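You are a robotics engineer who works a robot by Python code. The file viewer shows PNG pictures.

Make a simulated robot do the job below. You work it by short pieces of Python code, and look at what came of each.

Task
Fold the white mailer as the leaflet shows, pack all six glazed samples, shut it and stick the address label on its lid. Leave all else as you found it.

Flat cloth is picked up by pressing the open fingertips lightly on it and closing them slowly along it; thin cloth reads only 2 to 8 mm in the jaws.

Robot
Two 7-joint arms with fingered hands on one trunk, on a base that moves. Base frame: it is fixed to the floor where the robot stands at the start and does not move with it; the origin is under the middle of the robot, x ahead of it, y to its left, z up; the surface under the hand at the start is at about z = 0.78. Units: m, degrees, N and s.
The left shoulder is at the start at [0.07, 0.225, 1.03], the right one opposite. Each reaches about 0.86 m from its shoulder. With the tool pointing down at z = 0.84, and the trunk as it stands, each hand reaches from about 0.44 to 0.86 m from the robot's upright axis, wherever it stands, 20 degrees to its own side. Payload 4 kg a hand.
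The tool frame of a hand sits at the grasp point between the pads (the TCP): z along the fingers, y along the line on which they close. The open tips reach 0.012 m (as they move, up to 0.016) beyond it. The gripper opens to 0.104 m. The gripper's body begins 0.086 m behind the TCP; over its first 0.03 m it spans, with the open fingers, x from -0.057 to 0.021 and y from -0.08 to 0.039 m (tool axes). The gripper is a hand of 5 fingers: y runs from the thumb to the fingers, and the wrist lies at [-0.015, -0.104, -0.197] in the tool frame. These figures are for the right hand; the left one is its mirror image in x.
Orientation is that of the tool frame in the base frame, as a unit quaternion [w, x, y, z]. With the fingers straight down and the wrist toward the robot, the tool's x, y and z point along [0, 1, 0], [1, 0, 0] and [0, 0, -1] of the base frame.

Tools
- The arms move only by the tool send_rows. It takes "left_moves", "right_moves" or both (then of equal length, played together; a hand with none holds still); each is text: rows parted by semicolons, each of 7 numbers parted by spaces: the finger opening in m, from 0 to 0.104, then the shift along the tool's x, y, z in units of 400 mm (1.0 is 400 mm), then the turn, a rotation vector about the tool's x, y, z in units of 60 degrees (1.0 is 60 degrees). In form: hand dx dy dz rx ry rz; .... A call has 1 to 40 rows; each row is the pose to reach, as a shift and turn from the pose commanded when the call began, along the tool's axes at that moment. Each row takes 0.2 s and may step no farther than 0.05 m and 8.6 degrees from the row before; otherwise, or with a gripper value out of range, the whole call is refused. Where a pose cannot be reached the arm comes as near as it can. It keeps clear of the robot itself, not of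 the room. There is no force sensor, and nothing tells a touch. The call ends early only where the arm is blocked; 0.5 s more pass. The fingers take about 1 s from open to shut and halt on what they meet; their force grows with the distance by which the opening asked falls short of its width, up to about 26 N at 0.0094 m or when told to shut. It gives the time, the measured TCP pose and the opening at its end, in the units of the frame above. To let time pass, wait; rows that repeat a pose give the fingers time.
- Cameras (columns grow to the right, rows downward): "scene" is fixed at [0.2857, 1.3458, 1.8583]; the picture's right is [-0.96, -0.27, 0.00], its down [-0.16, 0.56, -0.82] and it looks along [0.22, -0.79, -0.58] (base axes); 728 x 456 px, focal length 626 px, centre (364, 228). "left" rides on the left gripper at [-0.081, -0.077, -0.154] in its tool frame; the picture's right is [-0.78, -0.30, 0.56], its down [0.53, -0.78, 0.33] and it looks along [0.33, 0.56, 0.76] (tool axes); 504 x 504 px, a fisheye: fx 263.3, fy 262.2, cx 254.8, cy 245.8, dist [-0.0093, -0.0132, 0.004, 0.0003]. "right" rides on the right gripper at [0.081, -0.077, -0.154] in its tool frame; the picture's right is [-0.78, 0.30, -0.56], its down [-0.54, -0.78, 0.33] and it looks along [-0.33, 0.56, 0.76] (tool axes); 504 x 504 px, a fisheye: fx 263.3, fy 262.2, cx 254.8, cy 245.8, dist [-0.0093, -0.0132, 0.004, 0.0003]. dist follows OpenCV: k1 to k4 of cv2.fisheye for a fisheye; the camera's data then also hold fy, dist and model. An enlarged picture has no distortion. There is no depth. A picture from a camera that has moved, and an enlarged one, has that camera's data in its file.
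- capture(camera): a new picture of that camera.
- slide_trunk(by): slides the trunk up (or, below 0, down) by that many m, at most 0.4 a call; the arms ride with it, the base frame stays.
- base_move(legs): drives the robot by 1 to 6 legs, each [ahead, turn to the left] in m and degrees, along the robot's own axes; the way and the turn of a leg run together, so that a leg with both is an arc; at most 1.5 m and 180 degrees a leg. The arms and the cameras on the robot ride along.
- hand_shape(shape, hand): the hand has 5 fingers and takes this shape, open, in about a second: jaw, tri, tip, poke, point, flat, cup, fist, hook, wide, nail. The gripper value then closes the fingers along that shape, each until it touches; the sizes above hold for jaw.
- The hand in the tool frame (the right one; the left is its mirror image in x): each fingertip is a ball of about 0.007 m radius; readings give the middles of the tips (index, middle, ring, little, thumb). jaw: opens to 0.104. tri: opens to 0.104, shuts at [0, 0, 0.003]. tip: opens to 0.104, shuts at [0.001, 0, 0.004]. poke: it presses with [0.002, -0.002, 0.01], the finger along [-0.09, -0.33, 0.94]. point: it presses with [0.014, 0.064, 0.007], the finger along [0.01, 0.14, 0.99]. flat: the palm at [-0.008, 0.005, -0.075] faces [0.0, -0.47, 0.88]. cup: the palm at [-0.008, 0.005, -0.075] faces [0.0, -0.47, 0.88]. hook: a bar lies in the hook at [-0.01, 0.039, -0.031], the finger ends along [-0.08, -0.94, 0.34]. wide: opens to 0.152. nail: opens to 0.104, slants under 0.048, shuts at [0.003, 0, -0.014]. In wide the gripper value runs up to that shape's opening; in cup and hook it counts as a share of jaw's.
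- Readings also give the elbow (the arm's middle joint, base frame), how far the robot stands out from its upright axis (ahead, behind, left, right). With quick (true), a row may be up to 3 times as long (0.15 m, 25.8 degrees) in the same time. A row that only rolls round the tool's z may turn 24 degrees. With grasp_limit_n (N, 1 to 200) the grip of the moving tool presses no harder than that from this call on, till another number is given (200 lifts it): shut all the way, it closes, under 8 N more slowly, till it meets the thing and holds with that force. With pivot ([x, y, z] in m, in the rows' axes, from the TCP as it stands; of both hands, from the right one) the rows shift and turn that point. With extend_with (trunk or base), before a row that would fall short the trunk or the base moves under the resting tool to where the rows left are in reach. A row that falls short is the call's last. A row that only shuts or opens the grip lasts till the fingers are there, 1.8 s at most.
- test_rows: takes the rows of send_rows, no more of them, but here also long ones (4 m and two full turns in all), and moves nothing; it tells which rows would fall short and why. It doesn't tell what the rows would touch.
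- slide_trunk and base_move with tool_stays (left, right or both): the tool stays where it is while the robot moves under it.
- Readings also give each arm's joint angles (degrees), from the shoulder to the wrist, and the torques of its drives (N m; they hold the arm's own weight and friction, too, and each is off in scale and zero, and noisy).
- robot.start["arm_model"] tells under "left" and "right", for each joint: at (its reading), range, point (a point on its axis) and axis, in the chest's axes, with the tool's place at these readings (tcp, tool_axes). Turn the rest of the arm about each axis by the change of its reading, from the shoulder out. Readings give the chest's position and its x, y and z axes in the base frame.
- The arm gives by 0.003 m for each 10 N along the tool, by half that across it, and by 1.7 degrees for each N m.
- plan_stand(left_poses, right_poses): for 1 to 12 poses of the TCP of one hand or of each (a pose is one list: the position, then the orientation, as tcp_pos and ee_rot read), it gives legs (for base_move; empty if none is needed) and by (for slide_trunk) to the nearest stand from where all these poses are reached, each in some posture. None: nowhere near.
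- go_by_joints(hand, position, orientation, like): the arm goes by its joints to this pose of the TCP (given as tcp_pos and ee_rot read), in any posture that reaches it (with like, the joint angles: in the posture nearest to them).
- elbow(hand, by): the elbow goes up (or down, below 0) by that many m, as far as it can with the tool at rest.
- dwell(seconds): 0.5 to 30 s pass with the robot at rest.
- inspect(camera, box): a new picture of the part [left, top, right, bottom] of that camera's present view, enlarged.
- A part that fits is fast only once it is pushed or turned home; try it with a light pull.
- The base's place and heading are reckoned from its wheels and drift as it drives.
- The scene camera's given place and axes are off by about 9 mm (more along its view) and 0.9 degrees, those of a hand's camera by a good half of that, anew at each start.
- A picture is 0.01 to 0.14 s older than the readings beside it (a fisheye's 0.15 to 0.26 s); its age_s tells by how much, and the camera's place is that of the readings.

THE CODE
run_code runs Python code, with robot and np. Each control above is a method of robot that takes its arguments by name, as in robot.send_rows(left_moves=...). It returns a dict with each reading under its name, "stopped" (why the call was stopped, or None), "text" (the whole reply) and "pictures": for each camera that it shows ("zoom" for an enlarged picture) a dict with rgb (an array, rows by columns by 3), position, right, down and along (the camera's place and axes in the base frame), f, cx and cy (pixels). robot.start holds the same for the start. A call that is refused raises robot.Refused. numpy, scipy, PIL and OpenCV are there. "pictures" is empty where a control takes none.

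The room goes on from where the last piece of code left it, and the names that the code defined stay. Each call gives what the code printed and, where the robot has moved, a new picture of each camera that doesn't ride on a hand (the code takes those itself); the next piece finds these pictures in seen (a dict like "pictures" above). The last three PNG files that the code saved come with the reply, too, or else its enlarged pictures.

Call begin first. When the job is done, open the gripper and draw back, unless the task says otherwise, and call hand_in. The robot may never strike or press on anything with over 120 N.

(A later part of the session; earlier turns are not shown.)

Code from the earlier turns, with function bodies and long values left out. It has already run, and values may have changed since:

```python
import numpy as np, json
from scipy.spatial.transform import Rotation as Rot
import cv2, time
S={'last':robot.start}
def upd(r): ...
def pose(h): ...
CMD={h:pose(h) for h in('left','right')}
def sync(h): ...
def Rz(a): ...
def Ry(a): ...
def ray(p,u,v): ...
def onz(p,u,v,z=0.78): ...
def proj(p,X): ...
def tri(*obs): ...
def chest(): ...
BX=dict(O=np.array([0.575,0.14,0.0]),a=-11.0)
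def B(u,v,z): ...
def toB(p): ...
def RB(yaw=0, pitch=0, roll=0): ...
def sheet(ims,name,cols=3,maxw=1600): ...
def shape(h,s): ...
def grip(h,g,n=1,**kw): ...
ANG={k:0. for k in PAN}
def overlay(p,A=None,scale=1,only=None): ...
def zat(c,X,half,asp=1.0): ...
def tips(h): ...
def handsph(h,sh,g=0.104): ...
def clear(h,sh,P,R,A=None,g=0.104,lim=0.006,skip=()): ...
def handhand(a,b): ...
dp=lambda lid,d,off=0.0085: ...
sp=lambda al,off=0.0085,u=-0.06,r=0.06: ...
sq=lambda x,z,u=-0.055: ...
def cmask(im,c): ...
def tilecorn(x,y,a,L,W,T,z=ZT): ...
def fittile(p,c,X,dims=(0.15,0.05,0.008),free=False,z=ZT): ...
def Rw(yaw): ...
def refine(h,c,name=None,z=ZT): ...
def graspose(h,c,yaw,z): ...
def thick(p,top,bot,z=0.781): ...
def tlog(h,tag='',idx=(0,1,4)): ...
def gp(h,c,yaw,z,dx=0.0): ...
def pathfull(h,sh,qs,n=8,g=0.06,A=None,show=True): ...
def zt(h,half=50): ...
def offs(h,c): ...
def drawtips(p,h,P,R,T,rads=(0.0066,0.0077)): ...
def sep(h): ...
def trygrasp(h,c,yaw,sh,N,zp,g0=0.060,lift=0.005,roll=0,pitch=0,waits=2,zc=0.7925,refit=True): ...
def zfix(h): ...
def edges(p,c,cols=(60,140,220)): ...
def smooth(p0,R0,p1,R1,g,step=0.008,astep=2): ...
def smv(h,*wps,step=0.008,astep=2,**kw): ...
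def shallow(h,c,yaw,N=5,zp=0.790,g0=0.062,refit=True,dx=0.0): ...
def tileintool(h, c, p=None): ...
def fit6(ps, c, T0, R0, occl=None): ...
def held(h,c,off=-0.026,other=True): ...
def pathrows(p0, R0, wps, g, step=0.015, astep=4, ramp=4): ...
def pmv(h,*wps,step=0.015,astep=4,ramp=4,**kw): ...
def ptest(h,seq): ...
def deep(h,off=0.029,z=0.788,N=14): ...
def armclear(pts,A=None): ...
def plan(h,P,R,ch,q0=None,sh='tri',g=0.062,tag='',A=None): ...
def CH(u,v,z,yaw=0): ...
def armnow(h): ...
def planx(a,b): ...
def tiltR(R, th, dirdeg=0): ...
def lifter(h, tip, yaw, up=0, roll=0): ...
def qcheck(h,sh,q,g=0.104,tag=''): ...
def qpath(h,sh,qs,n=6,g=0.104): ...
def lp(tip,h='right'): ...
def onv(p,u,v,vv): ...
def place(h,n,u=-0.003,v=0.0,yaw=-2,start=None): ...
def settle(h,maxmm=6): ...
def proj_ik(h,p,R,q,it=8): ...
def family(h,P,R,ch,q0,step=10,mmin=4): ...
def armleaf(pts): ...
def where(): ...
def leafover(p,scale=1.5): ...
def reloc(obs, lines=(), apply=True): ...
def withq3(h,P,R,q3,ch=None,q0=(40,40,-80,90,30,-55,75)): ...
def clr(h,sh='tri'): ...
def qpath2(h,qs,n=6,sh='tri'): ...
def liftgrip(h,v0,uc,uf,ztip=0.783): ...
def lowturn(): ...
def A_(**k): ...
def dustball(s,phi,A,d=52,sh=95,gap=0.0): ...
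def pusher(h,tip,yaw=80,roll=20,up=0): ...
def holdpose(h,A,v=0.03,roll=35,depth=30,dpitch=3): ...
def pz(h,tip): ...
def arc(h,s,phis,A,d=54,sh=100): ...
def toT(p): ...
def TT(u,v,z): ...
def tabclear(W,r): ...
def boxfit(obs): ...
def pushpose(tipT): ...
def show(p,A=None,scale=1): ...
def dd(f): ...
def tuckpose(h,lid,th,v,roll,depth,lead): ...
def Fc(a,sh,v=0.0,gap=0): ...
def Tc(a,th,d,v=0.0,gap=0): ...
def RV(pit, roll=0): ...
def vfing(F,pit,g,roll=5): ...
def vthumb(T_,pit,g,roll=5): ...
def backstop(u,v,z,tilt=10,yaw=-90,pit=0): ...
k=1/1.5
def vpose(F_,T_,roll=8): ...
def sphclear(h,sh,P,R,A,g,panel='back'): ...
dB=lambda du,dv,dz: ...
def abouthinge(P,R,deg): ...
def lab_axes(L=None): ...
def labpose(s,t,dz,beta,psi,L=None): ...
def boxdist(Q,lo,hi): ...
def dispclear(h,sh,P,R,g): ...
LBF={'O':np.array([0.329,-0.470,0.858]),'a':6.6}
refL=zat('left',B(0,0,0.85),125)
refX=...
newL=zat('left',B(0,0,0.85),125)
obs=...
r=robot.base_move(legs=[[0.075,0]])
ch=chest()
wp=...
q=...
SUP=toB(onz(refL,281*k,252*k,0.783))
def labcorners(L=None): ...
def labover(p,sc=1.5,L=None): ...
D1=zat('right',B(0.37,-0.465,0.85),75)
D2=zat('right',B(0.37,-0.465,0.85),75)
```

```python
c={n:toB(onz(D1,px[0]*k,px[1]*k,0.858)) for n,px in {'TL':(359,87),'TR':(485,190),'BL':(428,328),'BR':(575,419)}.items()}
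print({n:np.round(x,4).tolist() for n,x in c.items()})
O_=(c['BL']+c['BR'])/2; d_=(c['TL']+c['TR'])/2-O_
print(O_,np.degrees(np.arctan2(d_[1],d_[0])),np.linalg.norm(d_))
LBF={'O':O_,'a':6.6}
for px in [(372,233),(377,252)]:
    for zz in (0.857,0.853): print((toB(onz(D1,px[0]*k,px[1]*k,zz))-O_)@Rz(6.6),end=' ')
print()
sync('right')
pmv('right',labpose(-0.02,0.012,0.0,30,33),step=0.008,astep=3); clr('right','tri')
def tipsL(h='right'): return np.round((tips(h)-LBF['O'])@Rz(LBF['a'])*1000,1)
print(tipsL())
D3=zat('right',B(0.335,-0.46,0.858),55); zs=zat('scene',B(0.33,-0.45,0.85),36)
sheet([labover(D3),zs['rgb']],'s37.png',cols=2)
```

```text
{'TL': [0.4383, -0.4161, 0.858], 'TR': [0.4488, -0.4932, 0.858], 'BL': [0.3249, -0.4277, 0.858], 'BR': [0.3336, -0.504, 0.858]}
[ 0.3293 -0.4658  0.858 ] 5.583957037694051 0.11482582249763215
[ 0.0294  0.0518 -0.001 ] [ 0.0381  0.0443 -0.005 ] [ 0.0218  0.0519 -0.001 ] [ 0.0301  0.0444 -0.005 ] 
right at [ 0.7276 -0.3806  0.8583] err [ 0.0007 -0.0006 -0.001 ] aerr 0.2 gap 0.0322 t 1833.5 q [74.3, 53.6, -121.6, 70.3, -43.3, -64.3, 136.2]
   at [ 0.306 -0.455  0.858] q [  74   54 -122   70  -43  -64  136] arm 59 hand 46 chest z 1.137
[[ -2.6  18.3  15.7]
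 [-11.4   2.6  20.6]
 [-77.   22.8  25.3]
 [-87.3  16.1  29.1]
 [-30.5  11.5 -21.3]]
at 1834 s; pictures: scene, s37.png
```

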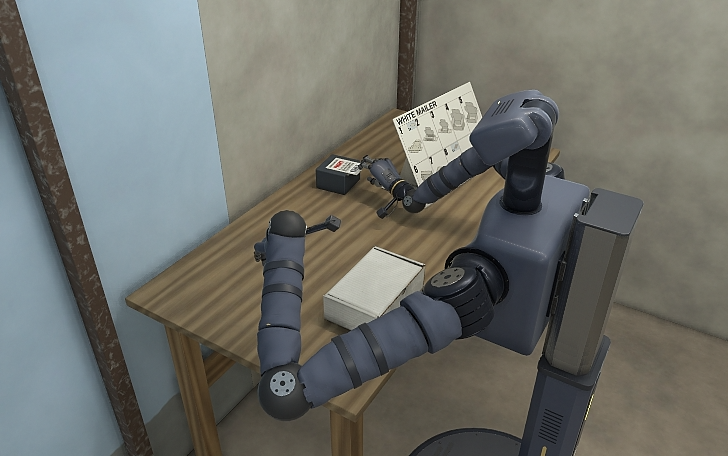

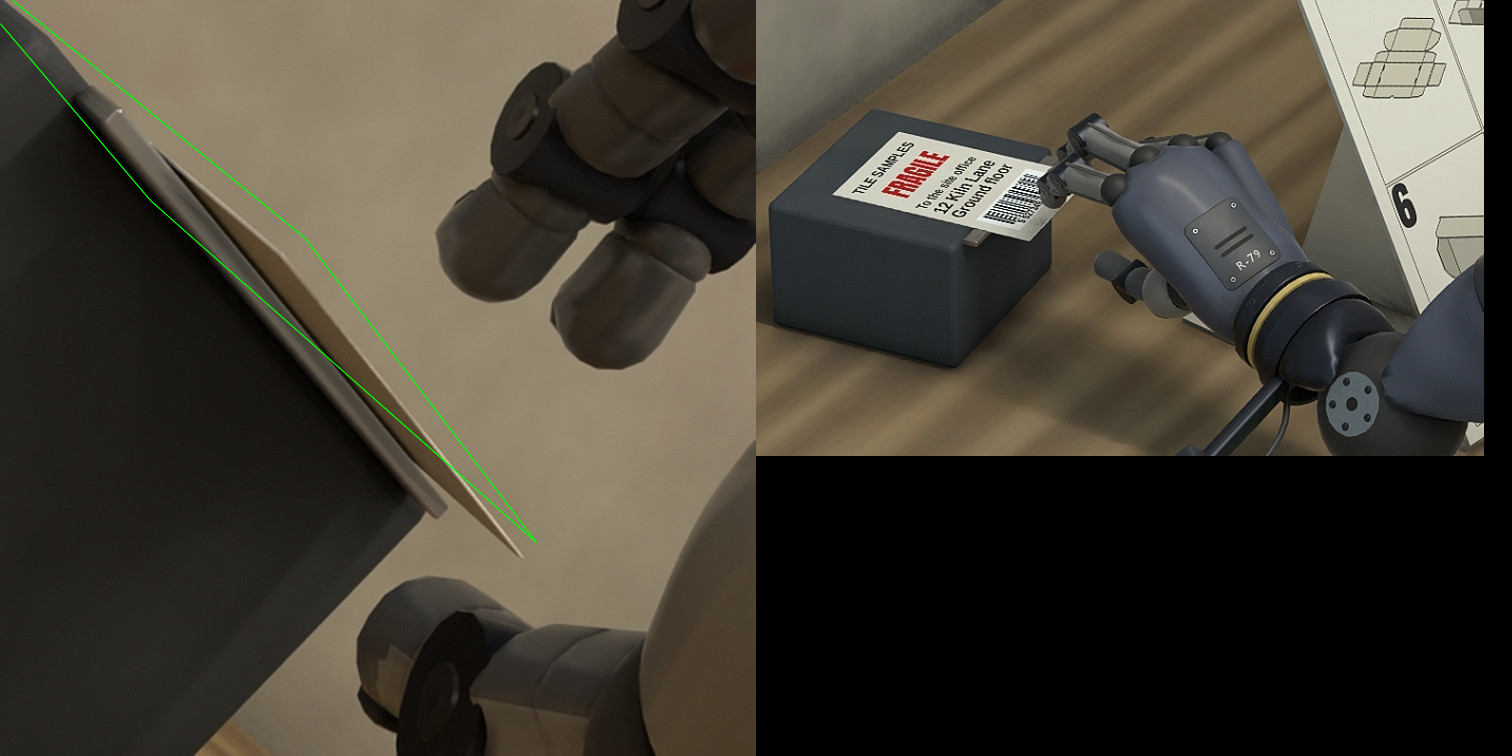

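```python
def tipover(p,sc=1.5,h='right'):
    im=labover(p,sc); T_=tips(h)
    for i in (0,1,4):
        X=B(*T_[i]); c_=np.ravel(proj(p,X))*sc; rr=0.007*p['f']*sc/np.dot(X-np.array(p['position']),np.array(p['along']))
        cv2.circle(im,tuple(np.round(c_).astype(int).tolist()),int(rr),(255,255,0),1,cv2.LINE_AA)
    return im
r=tri((D1,428*k,328*k),(D3,285*k,256*k)); print('BL',toB(r[0]),r[1])
r=tri((D1,575*k,419*k),(D3,523*k,556*k)); print('BR',toB(r[0]),r[1])
r=tri((D1,377*k,251*k),(D3,121*k,110*k)); print('bar front-left top',(toB(r[0])-LBF['O'])@Rz(6.6),r[1])
sheet([tipover(D3),tipover(D2)],'s38.png',cols=2)
```

```text
BL [ 0.3297 -0.4321  0.8557] [0.0002080039088847686, 0.00020800390888487717]
BR [ 0.3383 -0.5091  0.8559] [0.0002455181565330779, 0.0002455181565330571]
bar front-left top [ 0.0275  0.0467 -0.0035] [0.00021742614167961964, 0.0002174261416796176]
at 1834 s; pictures: s38.png
```

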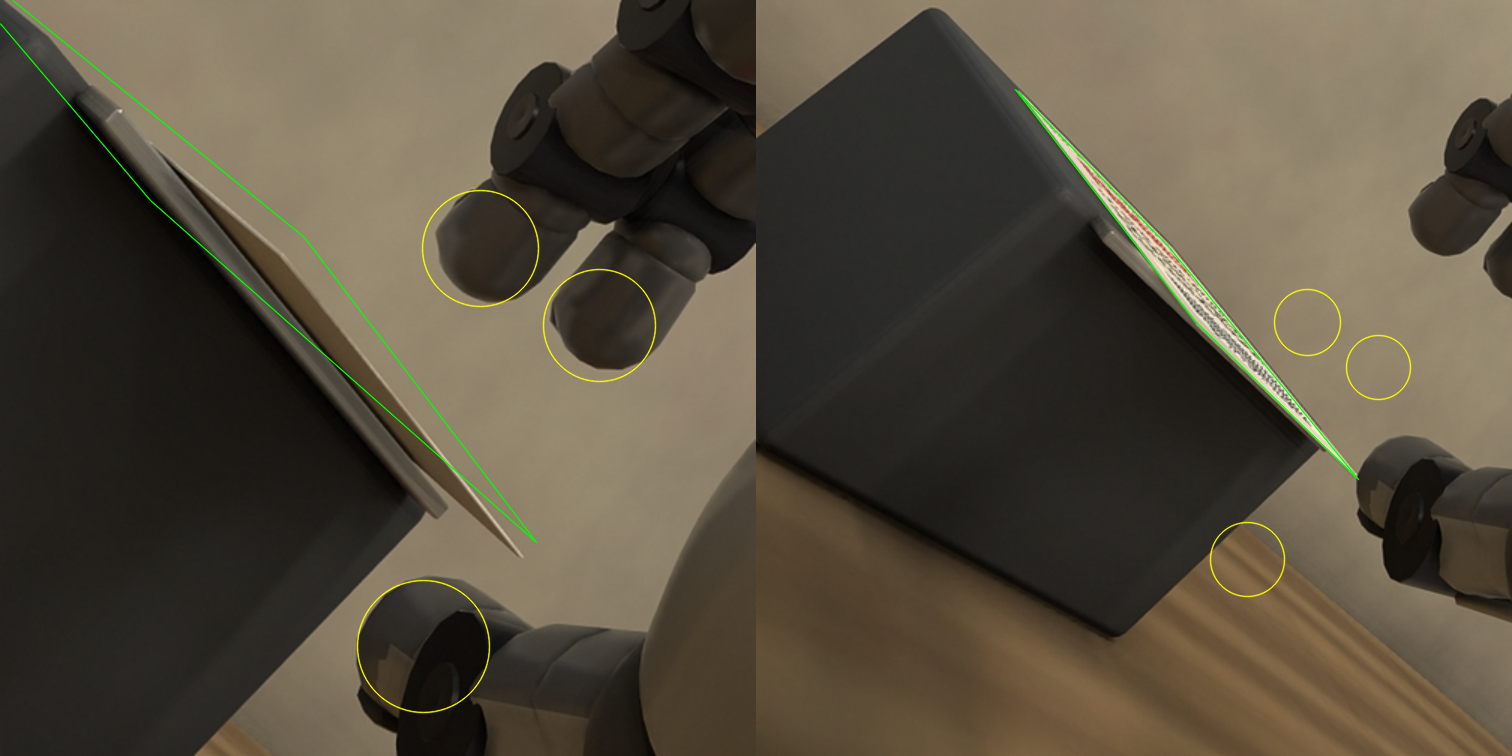

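```python
LBF={'O':np.array([0.3338,-0.4704,0.8553]),'a':6.4}
sync('right')
grip('right',0.022,2)
pmv('right',labpose(-0.005,0.010,0.0,29,33),labpose(0.0135,0.008,0.0,29,33),step=0.005,astep=3); clr('right','tri')
print(tipsL())
D4=zat('right',B(0.345,-0.46,0.856),55); zs=zat('scene',B(0.33,-0.45,0.85),36)
sheet([tipover(D4),zs['rgb']],'s39.png',cols=2)
```

```text
right at [ 0.7273 -0.3804  0.8584] err [-0.0003  0.0002  0.0001] aerr 0.0 gap 0.0232 t 1834.6 q [74.4, 53.6, -121.6, 70.4, -43.3, -64.3, 136.1]
right at [ 0.7604 -0.3944  0.8567] err [-0.0018  0.0013  0.0002] aerr 0.6 gap 0.022 t 1837.2 q [71.5, 46.5, -120.1, 56.9, -43.9, -60.5, 140.9]
   at [ 0.342 -0.459  0.857] q [  72   46 -120   57  -44  -60  141] arm 51 hand 49 chest z 1.144
[[ 25.   16.1  13. ]
 [ 16.8   0.5  17.9]
 [-46.7  20.3  25.3]
 [-56.4  14.5  29.1]
 [  2.3   8.8 -16.2]]
at 1837 s; pictures: scene, s39.png
```

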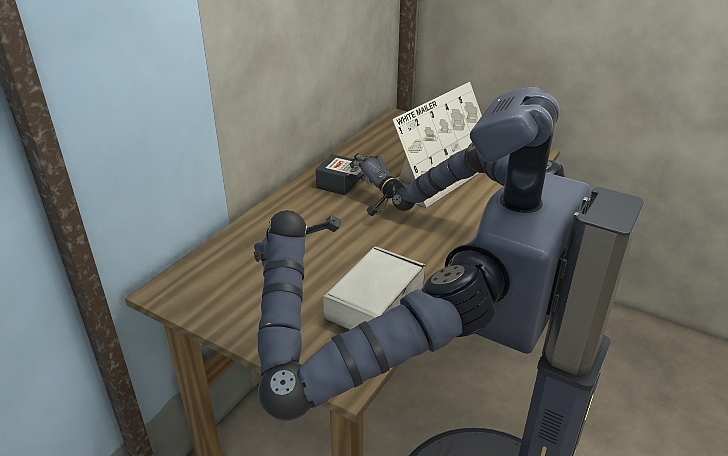

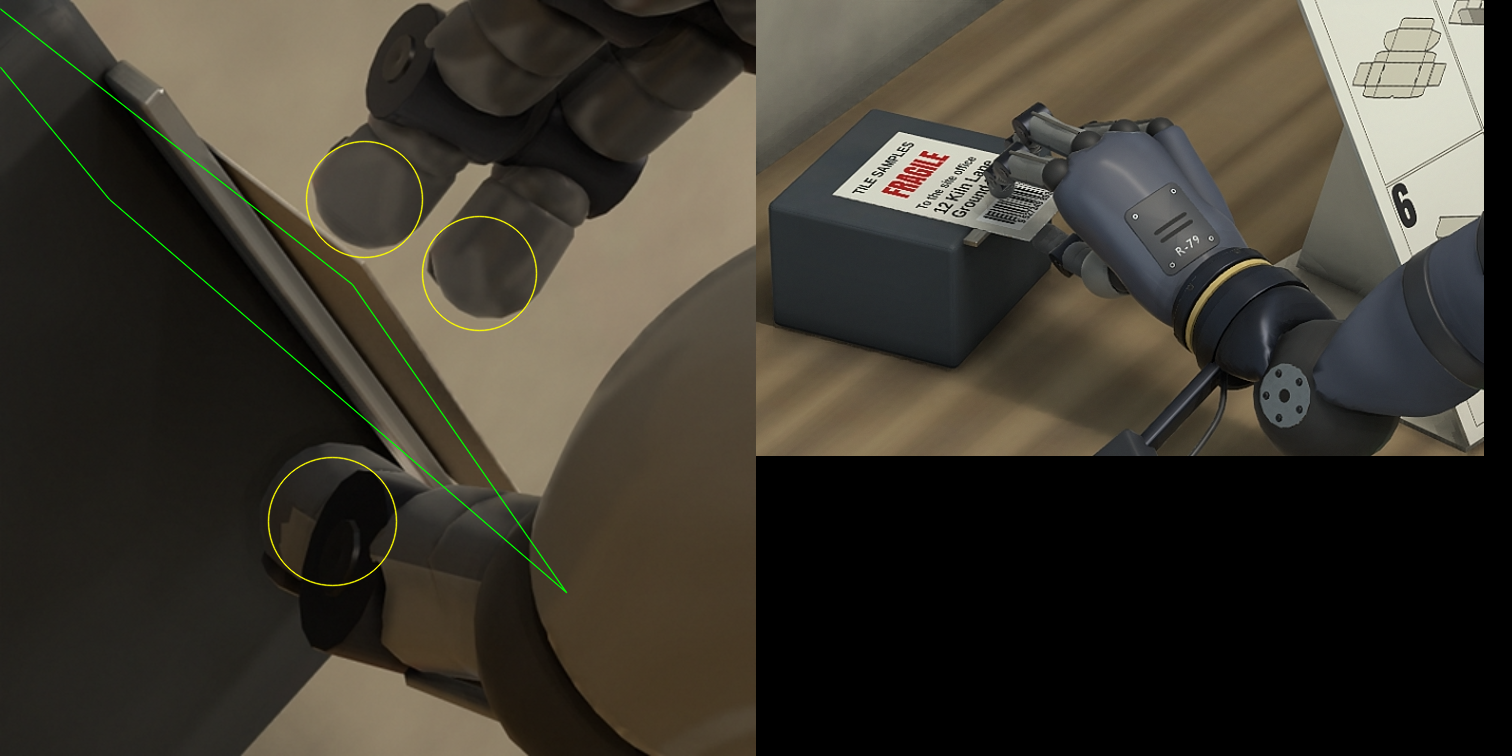

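```python
sync('right')
pmv('right',labpose(0.0155,0.008,0.003,29,33),step=0.003)
print(tipsL())
grip('right',0.012,2,grasp_limit_n=12)
grip('right',0.0,4,grasp_limit_n=12)
print(tipsL(), S['last']['right_fingertips'])
D5=zat('right',B(0.345,-0.46,0.856),55); zs=zat('scene',B(0.37,-0.45,0.85),36)
sheet([tipover(D5),zs['rgb']],'s40.png',cols=2)
```

```text
right at [ 0.7657 -0.3954  0.86  ] err [0.0016 0.0007 0.0005] aerr 0.3 gap 0.022 t 1838.6 q [71.7, 46.2, -119.6, 56.2, -43.8, -59.7, 141.4]
[[ 30.3  16.   16.5]
 [ 22.1   0.3  21.1]
 [-41.5  20.   28.5]
 [-51.2  14.1  32.1]
 [  7.8   9.  -13. ]]
right at [ 0.7656 -0.3954  0.8601] err [0.0015 0.0007 0.0006] aerr 0.3 gap 0.0125 t 1839.9 q [71.7, 46.2, -119.6, 56.2, -43.8, -59.7, 141.4]
right at [ 0.7658 -0.3952  0.8603] err [0.0017 0.0009 0.0008] aerr 0.5 gap 0.0014 t 1841.5 q [71.6, 46.1, -119.5, 56.0, -43.9, -59.9, 141.7]
[[ 25.5  16.6   8.2]
 [ 15.1   1.4  10.9]
 [-45.4  22.9  28.8]
 [-55.   17.8  35. ]
 [ 13.4  10.3  -0.8]] [[0.0092, 0.0079, 0.0035], [-0.0093, 0.0053, 0.003], [-0.0249, -0.0078, -0.0605], [-0.0354, -0.0069, -0.0672], [0.0004, -0.0057, 0.0016]]
at 1842 s; pictures: scene, s40.png
```

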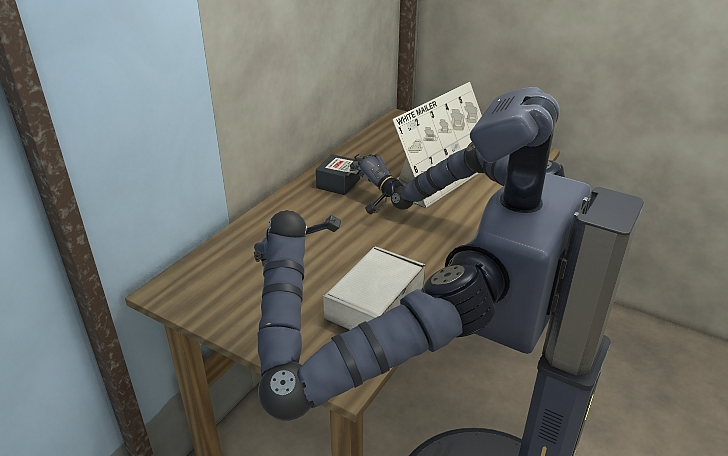

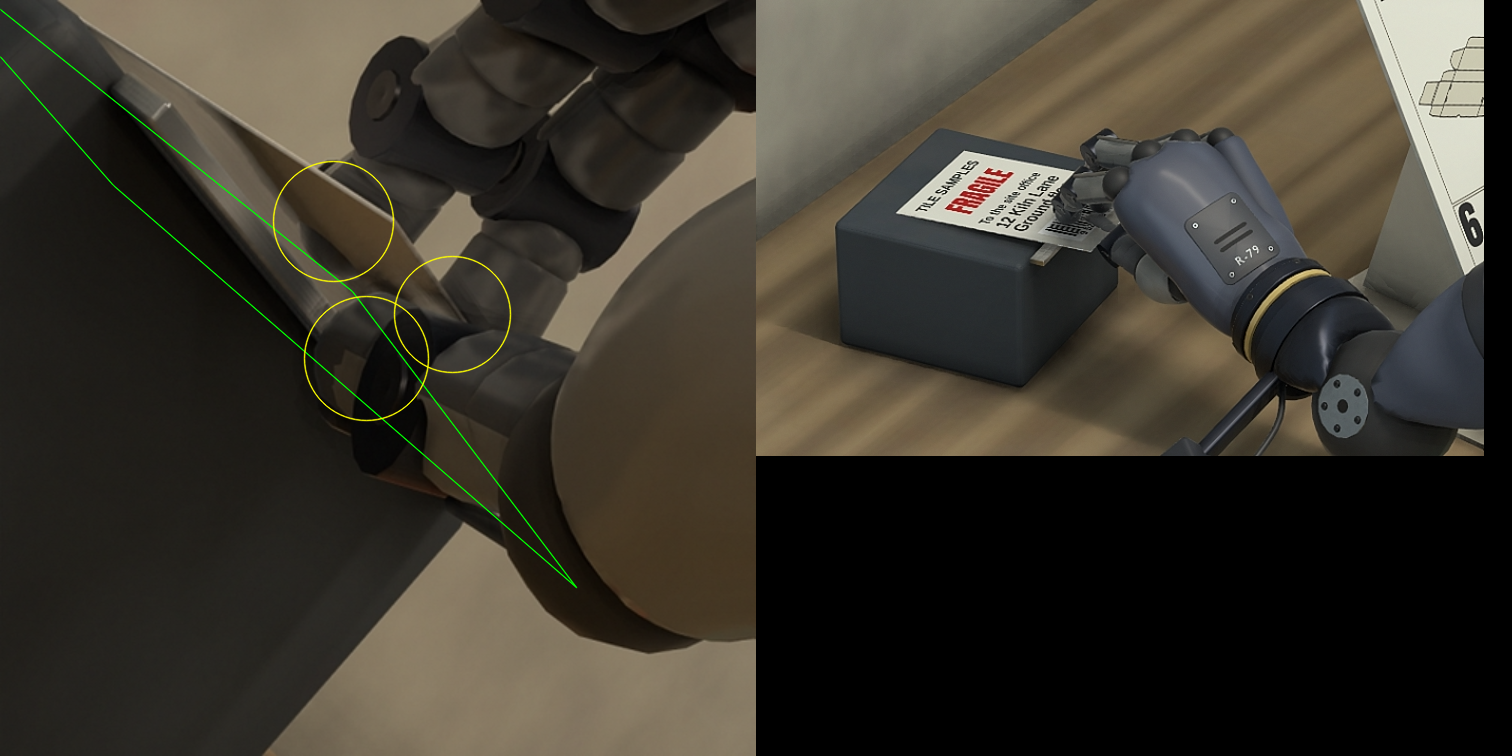

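```python
P0,R0r=CMD['right']
pmv('right',(P0+np.array([0,0,0.02]),R0r),step=0.003)
print(tipsL())
D5=zat('right',B(0.37,-0.46,0.866),75); zs=zat('scene',B(0.37,-0.45,0.85),36)
sheet([labover(D5),zs['rgb']],'s41.png',cols=2)
```

```text
right at [ 0.7663 -0.3969  0.8802] err [ 0.0022 -0.0008  0.0007] aerr 0.2 gap 0.0004 t 1843.8 q [73.9, 48.4, -118.8, 59.8, -43.5, -58.9, 138.8]
[[ 26.   14.5  28.1]
 [ 15.2   1.   28.9]
 [-46.4  24.3  54.6]
 [-56.3  16.5  57.7]
 [ 14.    7.7  19.6]]
at 1844 s; pictures: scene, s41.png
```

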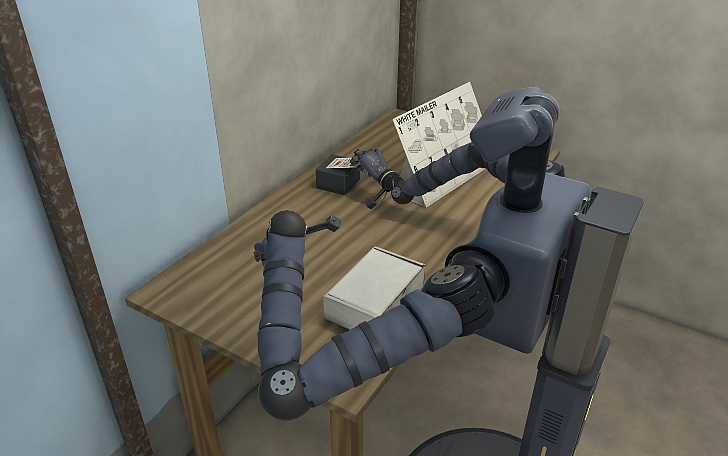

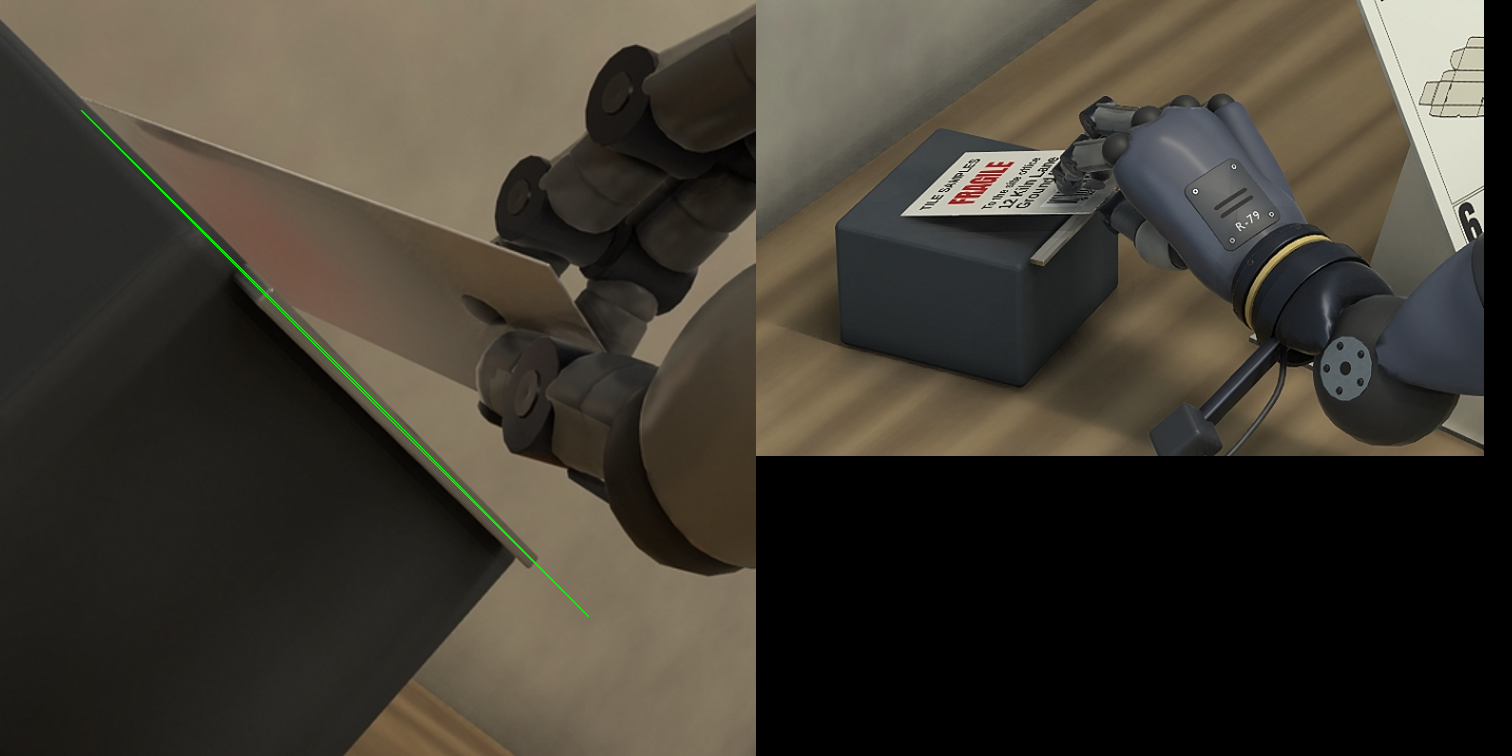

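```python
P0,R0r=CMD['right']
pmv('right',(P0+np.array([0,0,0.065]),R0r),step=0.005)
print(tipsL(), S['last']['right_fingertips'])
D6=zat('right',pose('right')[0]+dB(0.04,0,-0.02),85); zs=zat('scene',B(0.37,-0.45,0.89),40)
sheet([cv2.resize(D6['rgb'],None,fx=1.5,fy=1.5),zs['rgb']],'s42.png',cols=2)
```

```text
right at [ 0.7655 -0.3969  0.9454] err [ 0.0014 -0.0008  0.0009] aerr 0.2 gap 0.0005 t 1847.4 q [83.6, 54.7, -119.2, 70.6, -40.0, -55.6, 130.4]
[[ 23.8  15.2  91.5]
 [ 15.1  -0.2  95.9]
 [-47.2  24.1 119.8]
 [-57.1  16.4 122.9]
 [ 13.1   6.4  84.7]] [[0.0091, 0.0056, 0.0027], [-0.0092, 0.0052, 0.0029], [-0.0247, -0.0039, -0.0658], [-0.0367, -0.0059, -0.0701], [-0.0017, -0.0056, 0.0024]]
at 1847 s; pictures: scene, s42.png
```

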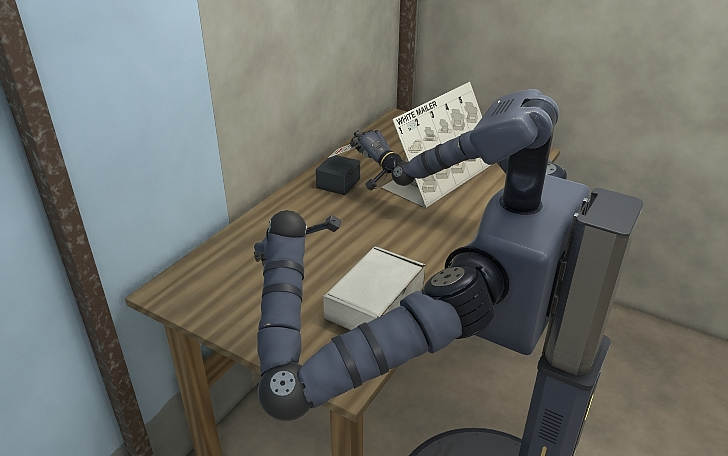

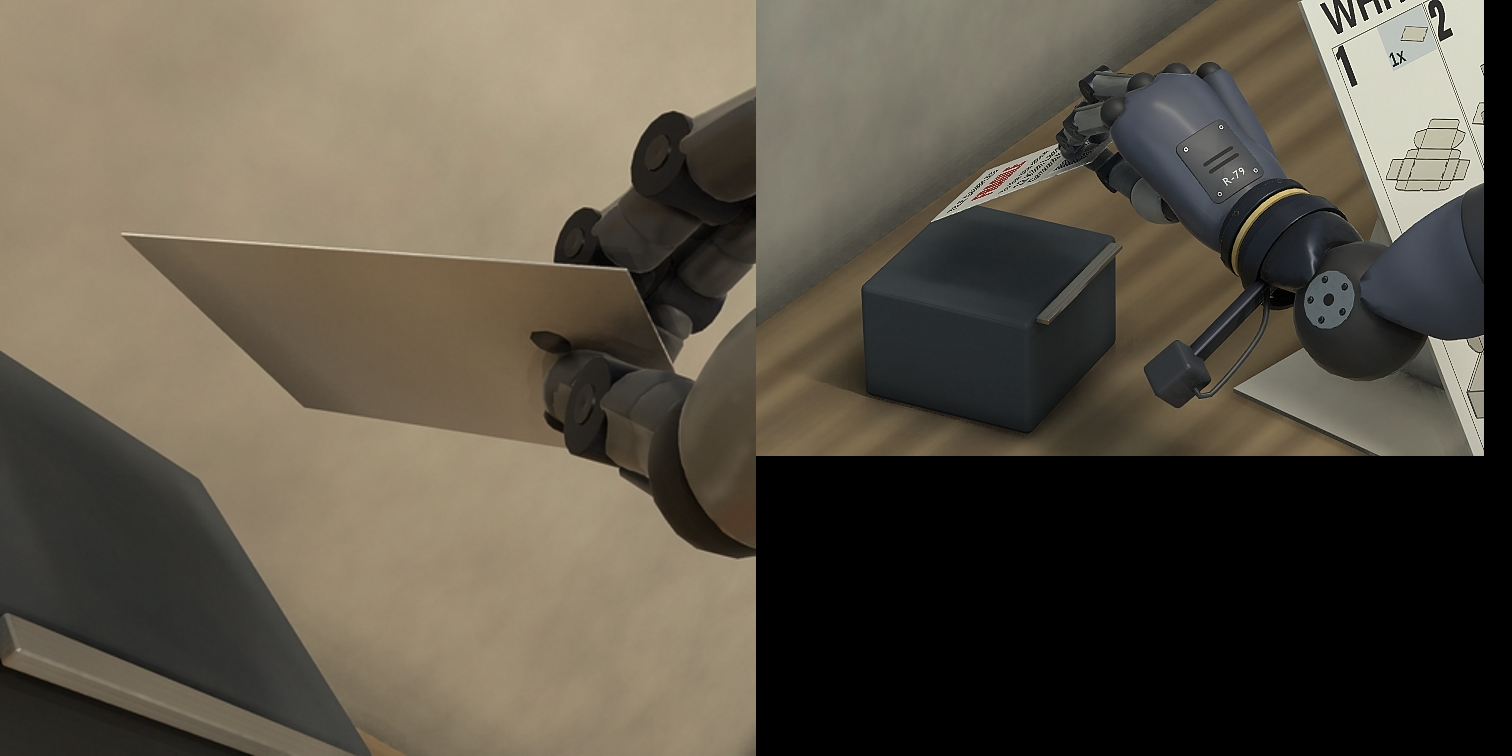

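```python
from scipy.optimize import least_squares
LW,LL=0.076,0.113
LC={'BL':np.array([0,LW/2,0]),'BR':np.array([0,-LW/2,0]),'TL':np.array([LL,LW/2,0]),'TR':np.array([LL,-LW/2,0])}
Pm,Rm=pose('right')
# nominal label frame in tool: normal = tool y, axis yawed 33 deg from tool z
ps_=np.radians(33); e1t=np.array([np.sin(ps_),0,np.cos(ps_)]); e3t=np.array([0,1,0.]); RL0=np.stack([e1t,np.cross(e3t,e1t),e3t],1)
OL0=np.array([0,0,0.003])-RL0@np.array([0.017,0.008,0])
def labtool(x): return OL0+x[:3],Rot.from_rotvec(x[3:]).as_matrix()@RL0
def fitlab(obs,lines=(),x0=np.zeros(6)):
    def f(x):
        O,R=labtool(x); r=[]
        for p,(P_,R_),n,px in obs:
            o,d=ray(p,*px); r+=list(np.cross(P_+R_@(O+R@LC[n])-o,d)*1000)
        for p,(P_,R_),(n1,n2),px in lines:
            o,d=ray(p,*px); a=P_+R_@(O+R@LC[n1]); b=P_+R_@(O+R@LC[n2]); nn=np.cross(b-a,d); r.append(np.dot(a-o,nn)/np.linalg.norm(nn)*1000)
        r.append(np.dot(np.array([0,0,0.003])-O,R[:,2])*500)
        return np.array(r)
    s=least_squares(f,x0,x_scale=[.001]*3+[.01]*3); O,R=labtool(s.x)
    print('res',np.round(np.abs(s.fun).max(),2),'shift',np.round(s.x[:3]*1000,1),'rot',np.round(np.degrees(s.x[3:]),1),'pinch in label',np.round(R.T@(np.array([0,0,0.003])-O)*1000,1))
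    return O,R
o6=[(D6,(Pm,Rm),n,(px[0]*k,px[1]*k)) for n,px in {'TL':(122,234),'TR':(305,407),'BL':(627,269)}.items()]
l6=[(D6,(Pm,Rm),('BL','BR'),(675*k,370*k)),(D6,(Pm,Rm),('TR','BR'),(557*k,443*k))]
OLt,RLt=fitlab(o6,l6)
ch=chest(); q=np.array(S['last']['right_joint angles'])
R_c=CMD['right'][1]
wc=[(B(0.30,-0.39,0.985),R_c),(B(0.22,-0.20,1.0),R_c)]
for w in wc: q=plan('right',w[0],w[1],ch,q,sh='tri',g=0.0)
pmv('right',*wc,step=0.015); clr('right','tri')
```

```text
res 0.16 shift [ 0.6  0.2 -1.9] rot [ 1.8  3.6 -0.1] pinch in label [18.6  5.3  0.2]
 [ 0.3   -0.39   0.985] [ 74  63 -98  94 -36 -61 106] m49 arm(box,leaf) (183, 'sR', 154) handleaf 87 elb [-0.16 -0.46  1.09] {}
 [ 0.22 -0.2   1.  ] [ 61  49 -84 118 -36 -90  80] m25 arm(box,leaf) (87, 'sR', 252) handleaf 261 elb [-0.12 -0.41  1.03] {}
right at [ 0.722  -0.1121  1.0021] err [ 0.0024 -0.0009  0.0021] aerr 0.2 gap 0.0013 t 1852.5 q [86.7, 46.0, -115.2, 117.6, -24.7, -99.0, 96.4]
   at [ 0.223 -0.2    1.002] q [  87   46 -115  118  -25  -99   96] arm 272 hand 268 chest z 1.143
at 1852 s; pictures: scene
```

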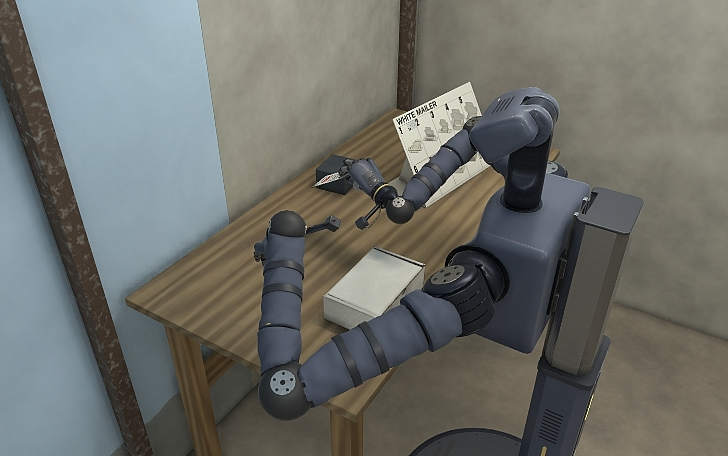

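```python
r=robot.slide_trunk(by=0.05); upd(r); r=robot.base_move(legs=[[-0.225,0]]); upd(r); sync('left'); sync('right'); print(r['stopped'])
shape('left','poke')
print(toB(chest()[0]), S['last']['robot x, y, heading']); clr('right','tri'); clr('left','jaw')
print(S['last']['left_fingertips'])
TGT={'far':np.array([0.0575,-0.019,0.8605]),'a':0.0}
def placepose(sig,hover=0.0,beta=None,back=0.0):
    # label slopes down by sig toward its far edge; hand is oriented as if the label sloped by beta
    beta=sig if beta is None else beta
    Rl=Rz(TGT['a'])@Ry(sig); O=TGT['far']+np.array([0,0,hover])-Rl@np.array([LL,0,0])
    pin=RLt.T@(np.array([0,0,0.003])-OLt); X=O+Rl@pin+Rz(TGT['a'])@np.array([-back,0,0])
    R=Rz(BX['a'])@Rz(TGT['a'])@Ry(beta)@RLt.T
    return B(*X)-R@np.array([0,0,0.003]),R
def pokep(tip,yaw=-65,pit=19):
    R=RB(yaw,pit); return B(*tip)-R@np.array([-0.002,-0.002,0.010]),R
ch=chest(); q=np.array(S['last']['right_joint angles'])
for sig,hov,be in [(27,0.08,27),(27,0.012,27),(27,0,27),(18,0,25),(10,0,24),(10,0,28)]:
    w=placepose(sig,hov,be); q=plan('right',w[0],w[1],ch,q,sh='tip',g=0.0,tag=f'{sig} {be}')
q=np.array(S['last']['left_joint angles'])
for tp in [(0.07,0.08,0.95),(0.035,-0.019,0.865),(0.035,-0.045,0.86),(-0.045,0.0,0.86)]:
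    w2_=pokep(tp); q=plan('left',w2_[0],w2_[1],ch,q,sh='tip',g=0.0); print('    ',handhand(('left','tip',*w2_,0.0),('right','tri',*w,0.02)))
```

```text
None
[-0.6118  0.0569  1.1897] [-0.0013, 0.3774, -17.1]
   at [ 0.001 -0.198  1.052] q [  88   46 -116  118  -24  -99   97] arm 466 hand 349 chest z 1.190
   at [-0.119  0.242  1.043] q [ 62  56 -46 121  72 -81  22] arm 898 hand 751 chest z 1.190
[[-0.0015, 0.0039, 0.0045], [0.0094, -0.0037, -0.0422], [0.0254, -0.0066, -0.0498], [0.0387, -0.009, -0.0555], [-0.0094, 0.0002, -0.0389]]
27 27 [-0.029 -0.012  0.984] [ 32   6 -63  93 -75 -91  61] m23 arm(box,leaf) (132, 'front', 496) handleaf 505 elb [-0.36 -0.18  0.91] {}
27 27 [-0.029 -0.012  0.916] [ 23   2 -58  83 -85 -84  71] m24 arm(box,leaf) (104, 'front', 536) handleaf 488 elb [-0.4  -0.16  0.89] {'front': ('thB', 35), 'lid': ('thB', 35), 'tuck': ('thB', 36), 'eFL': ('cam', 40), 'sL': ('cam', 38)}
27 27 [-0.029 -0.012  0.904] [ 21   0 -55  81 -89 -82  73] m23 arm(box,leaf) (102, 'front', 548) handleaf 485 elb [-0.41 -0.15  0.89] {'front': ('thB', 23), 'lid': ('thB', 23), 'tuck': ('thB', 24), 'eFL': ('cam', 37), 'sL': ('cam', 35), 'spL': ('cam', 40)}
18 25 [-0.034 -0.012  0.891] [ 19   0 -54  78 -93 -82  78] m22 arm(box,leaf) (105, 'front', 556) handleaf 483 elb [-0.42 -0.15  0.88] {'front': ('thB', 7), 'lid': ('thB', 9), 'tuck': ('thB', 9), 'sL': ('cam', 39)}
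10 24 [-0.038 -0.012  0.878] [ 18  -1 -54  75 -95 -83  81] m22 arm(box,leaf) (108, 'front', 560) handleaf 482 elb [-0.43 -0.15  0.88] {'front': ('thB', -7), 'lid': ('thB', -3), 'tuck': ('thB', -3)}
10 28 [-0.038 -0.012  0.878] [ 18  -1 -53  78 -92 -81  76] m22 arm(box,leaf) (110, 'front', 562) handleaf 482 elb [-0.43 -0.15  0.88] {'front': ('thB', -4), 'lid': ('thB', 0), 'tuck': ('thB', 0)}
 [0.071 0.082 0.96 ] [ 63  20 -50  64  87 -57 -41] m42 arm(box,leaf) (231, 'sL', 721) handleaf 563 elb [-0.25  0.38  1.06] {}
     ('idxD', 'idxP', 125)
 [ 0.036 -0.017  0.875] [ 56  11 -57  64  78 -45 -35] m34 arm(box,leaf) (122, 'sL', 616) handleaf 456 elb [-0.26  0.33  1.02] {'back': ('thD', 36), 'lid': ('thD', 3)}
     ('thM', 'idxD', 33)
 [ 0.036 -0.043  0.87 ] [ 57   8 -59  60  77 -43 -35] m30 arm(box,leaf) (115, 'sL', 591) handleaf 430 elb [-0.26  0.31  1.02] {'back': ('thD', 35), 'lid': ('thD', -2)}
     ('cam', 'palm', 22)
 [-0.044  0.002  0.87 ] [ 50  23 -61  88  67 -43 -18] m46 arm(box,leaf) (121, 'sL', 655) handleaf 489 elb [-0.3   0.39  1.  ] {'front': ('thD', 23), 'lid': ('thD', -1), 'tuck': ('thD', 19)}
     ('thB', 'palm', -19)
at 1858 s; pictures: scene
```

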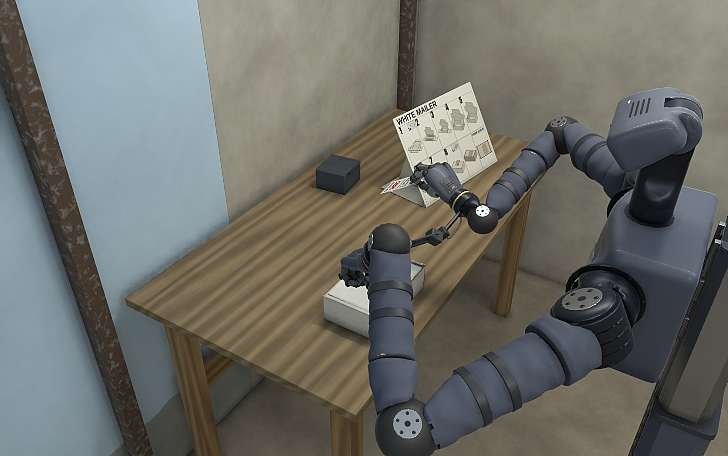

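```python
chp=CH(-0.575,0.057,1.17,-0.1); q=np.array(S['last']['right_joint angles'])
for sig,be in [(14,30),(14,34),(16,32),(12,36)]:
    w=placepose(sig,0,be); q=plan('right',w[0],w[1],chp,q,sh='tip',g=0.014,tag=f'{sig} {be}')
    w_=placepose(sig,0,be,0.03); print('      back',clear('right','tip',w_[0],w_[1],ANG,0.014,0.02))
w=placepose(14,0,33)
q=np.array(S['last']['left_joint angles'])
for yaw,pit in [(-75,19),(-85,19),(-85,25)]:
    w2_=pokep((0.037,-0.019,0.866),yaw,pit); q=plan('left',w2_[0],w2_[1],chp,q,sh='tip',g=0.0); print('    ',handhand(('left','tip',*w2_,0.0),('right','tri',*w,0.02)))
```

```text
14 30 [-0.036 -0.012  0.885] [ 20   5 -63  90 -83 -90  67] m24 arm(box,leaf) (109, 'front', 504) handleaf 482 elb [-0.38 -0.18  0.86] {'front': ('thB', 3), 'lid': ('thD', 5), 'tuck': ('thM', 5)}
      back {'front': ('thD', 4), 'lid': ('thD', 5), 'tuck': ('thD', 6)}
14 34 [-0.036 -0.012  0.885] [ 15   2 -55  92 -85 -83  62] m24 arm(box,leaf) (111, 'front', 536) handleaf 483 elb [-0.41 -0.16  0.85] {'front': ('thB', 6), 'lid': ('thD', 5), 'tuck': ('thM', 8)}
      back {'front': ('thD', 5), 'lid': ('thD', 6), 'tuck': ('thD', 6)}
16 32 [-0.035 -0.012  0.888] [ 13   1 -53  92 -89 -81  64] m23 arm(box,leaf) (110, 'front', 545) handleaf 483 elb [-0.42 -0.16  0.85] {'front': ('thB', 7), 'lid': ('thD', 8), 'tuck': ('thM', 10)}
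      back {'front': ('thD', 8), 'lid': ('thD', 9), 'tuck': ('thD', 9)}
12 36 [-0.037 -0.012  0.882] [ 12   0 -52  93 -87 -80  60] m22 arm(box,leaf) (112, 'front', 552) handleaf 483 elb [-0.42 -0.15  0.85] {'front': ('thB', 5), 'lid': ('thD', 2), 'tuck': ('thM', 6)}
      back {'front': ('thD', 2), 'lid': ('thD', 3), 'tuck': ('thD', 3)}
 [ 0.039 -0.017  0.876] [ 57  14 -57  68  86 -51 -43] m36 arm(box,leaf) (124, 'sL', 616) handleaf 453 elb [-0.23  0.34  1.  ] {'back': ('thD', 33), 'lid': ('thD', 4)}
     ('thM', 'idxD', 38)
 [ 0.039 -0.017  0.876] [ 59  10 -55  58  94 -60 -59] m32 arm(box,leaf) (124, 'sL', 613) handleaf 451 elb [-0.22  0.32  1.01] {'back': ('thD', 31), 'lid': ('thD', 4)}
     ('idxM', 'idxD', 42)
 [ 0.039 -0.016  0.876] [ 56  10 -50  58  97 -60 -64] m32 arm(box,leaf) (110, 'sL', 625) handleaf 457 elb [-0.23  0.32  1.  ] {'back': ('thD', 31), 'lid': ('thD', 3)}
     ('idxM', 'idxD', 42)
at 1858 s; pictures: none, as the robot has not moved
```

```python
r=robot.base_move(legs=[[0.035,0]]); upd(r); sync('left'); sync('right')
pmv('left',pokep((0.06,0.20,1.0),-70,15),step=0.02,astep=5)
pmv('right',placepose(28,0.10),step=0.015,astep=4)
sync('right')
pmv('right',placepose(28,0.02),step=0.01); clr('right','tri')
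pmv('left',pokep((0.10,0.03,0.95),-80,10),step=0.015,astep=5)
print(handhand(('left','tip',*CMD['left'],0.0),('right','tri',*CMD['right'],0.0)))
def heldover(p,sc=1.5):
    im=overlay(p,ANG,sc,only=['lid']) if False else cv2.resize(p['rgb'],None,fx=sc,fy=sc).copy()
    P_,R_=pose('right')
    pts=np.array([np.ravel(proj(p,P_+R_@(OLt+RLt@LC[n])))*sc for n in ('BL','BR','TR','TL')]); cv2.polylines(im,[np.round(pts).astype(np.int32)],True,(0,255,0),1,cv2.LINE_AA)
    pts=np.array([np.ravel(proj(p,B(u_,v_,0.860)))*sc for u_,v_ in [(-0.0785,0.1235),(-0.0785,-0.1235),(0.0785,-0.1235),(0.0785,0.1235)]]); cv2.polylines(im,[np.round(pts).astype(np.int32)],True,(255,0,0),1,cv2.LINE_AA)
    pts=np.array([np.ravel(proj(p,B(u_,v_,0.860)))*sc for u_,v_ in [(-0.0555,0.019),(-0.0555,-0.057),(0.0575,-0.057),(0.0575,0.019)]]); cv2.polylines(im,[np.round(pts).astype(np.int32)],True,(0,0,255),1,cv2.LINE_AA)
    return im
EL=zat('left',B(0.0,-0.01,0.87),150); ER=zat('right',B(0.0,-0.02,0.87),130)
sheet([heldover(EL),heldover(ER)],'s43.png',cols=2)
```

```text
left at [0.6847 0.318  1.0094] err [-0.0008 -0.0008 -0.0008] aerr 0.3 gap 0.0001 t 1861.7 q [62.6, 34.7, -43.0, 74.4, 94.4, -72.1, -44.4]
right at [0.5379 0.1423 1.0045] err [ 0.0004  0.0012 -0.0015] aerr 0.4 gap 0.0008 t 1865.4 q [50.9, 11.6, -86.7, 101.6, -56.0, -114.6, 63.4]
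right at [0.5377 0.1403 0.9269] err [ 0.0002 -0.0008  0.0009] aerr 0.2 gap 0.0008 t 1867.9 q [34.8, 9.4, -77.7, 90.5, -69.8, -103.2, 69.8]
   at [-0.027 -0.013  0.927] q [  35    9  -78   90  -70 -103   70] arm 451 hand 482 chest z 1.190
left at [0.6731 0.1426 0.9596] err [-0.0009 -0.0007 -0.0006] aerr 0.3 gap 0.0001 t 1871.5 q [72.1, 5.3, -51.4, 41.6, 88.4, -70.5, -56.5]
('idxD', 'idxD', 112)
at 1872 s; pictures: scene, s43.png
```

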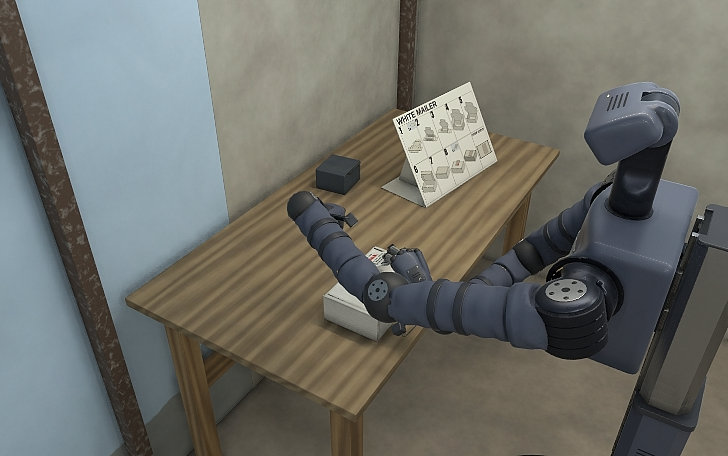

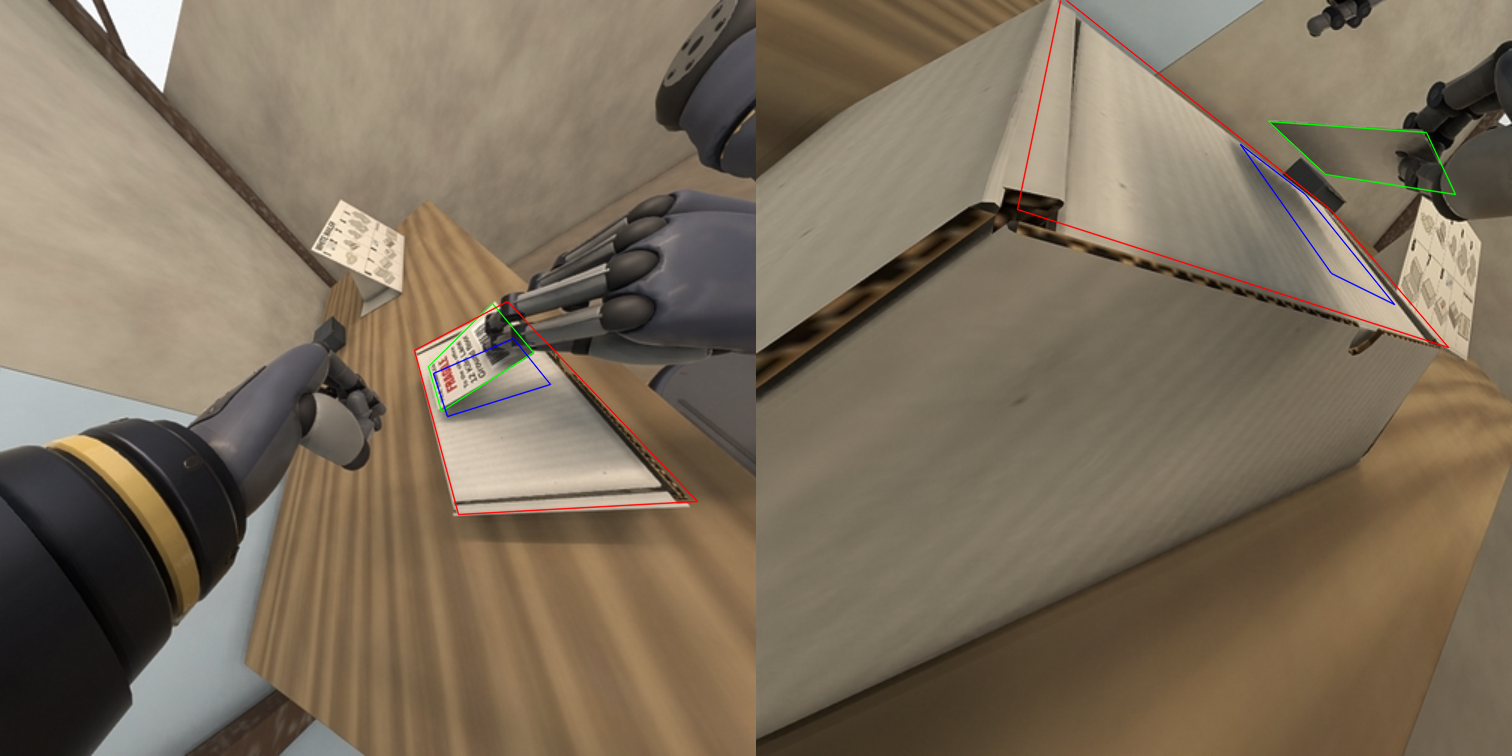

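```python
EL=zat('left',B(0.01,0.0,0.87),100); EL2=zat('left',B(0.02,-0.02,0.88),50)
sheet([heldover(EL),heldover(EL2)],'s44.png',cols=2)
```

```text
at 1872 s; pictures: s44.png
```

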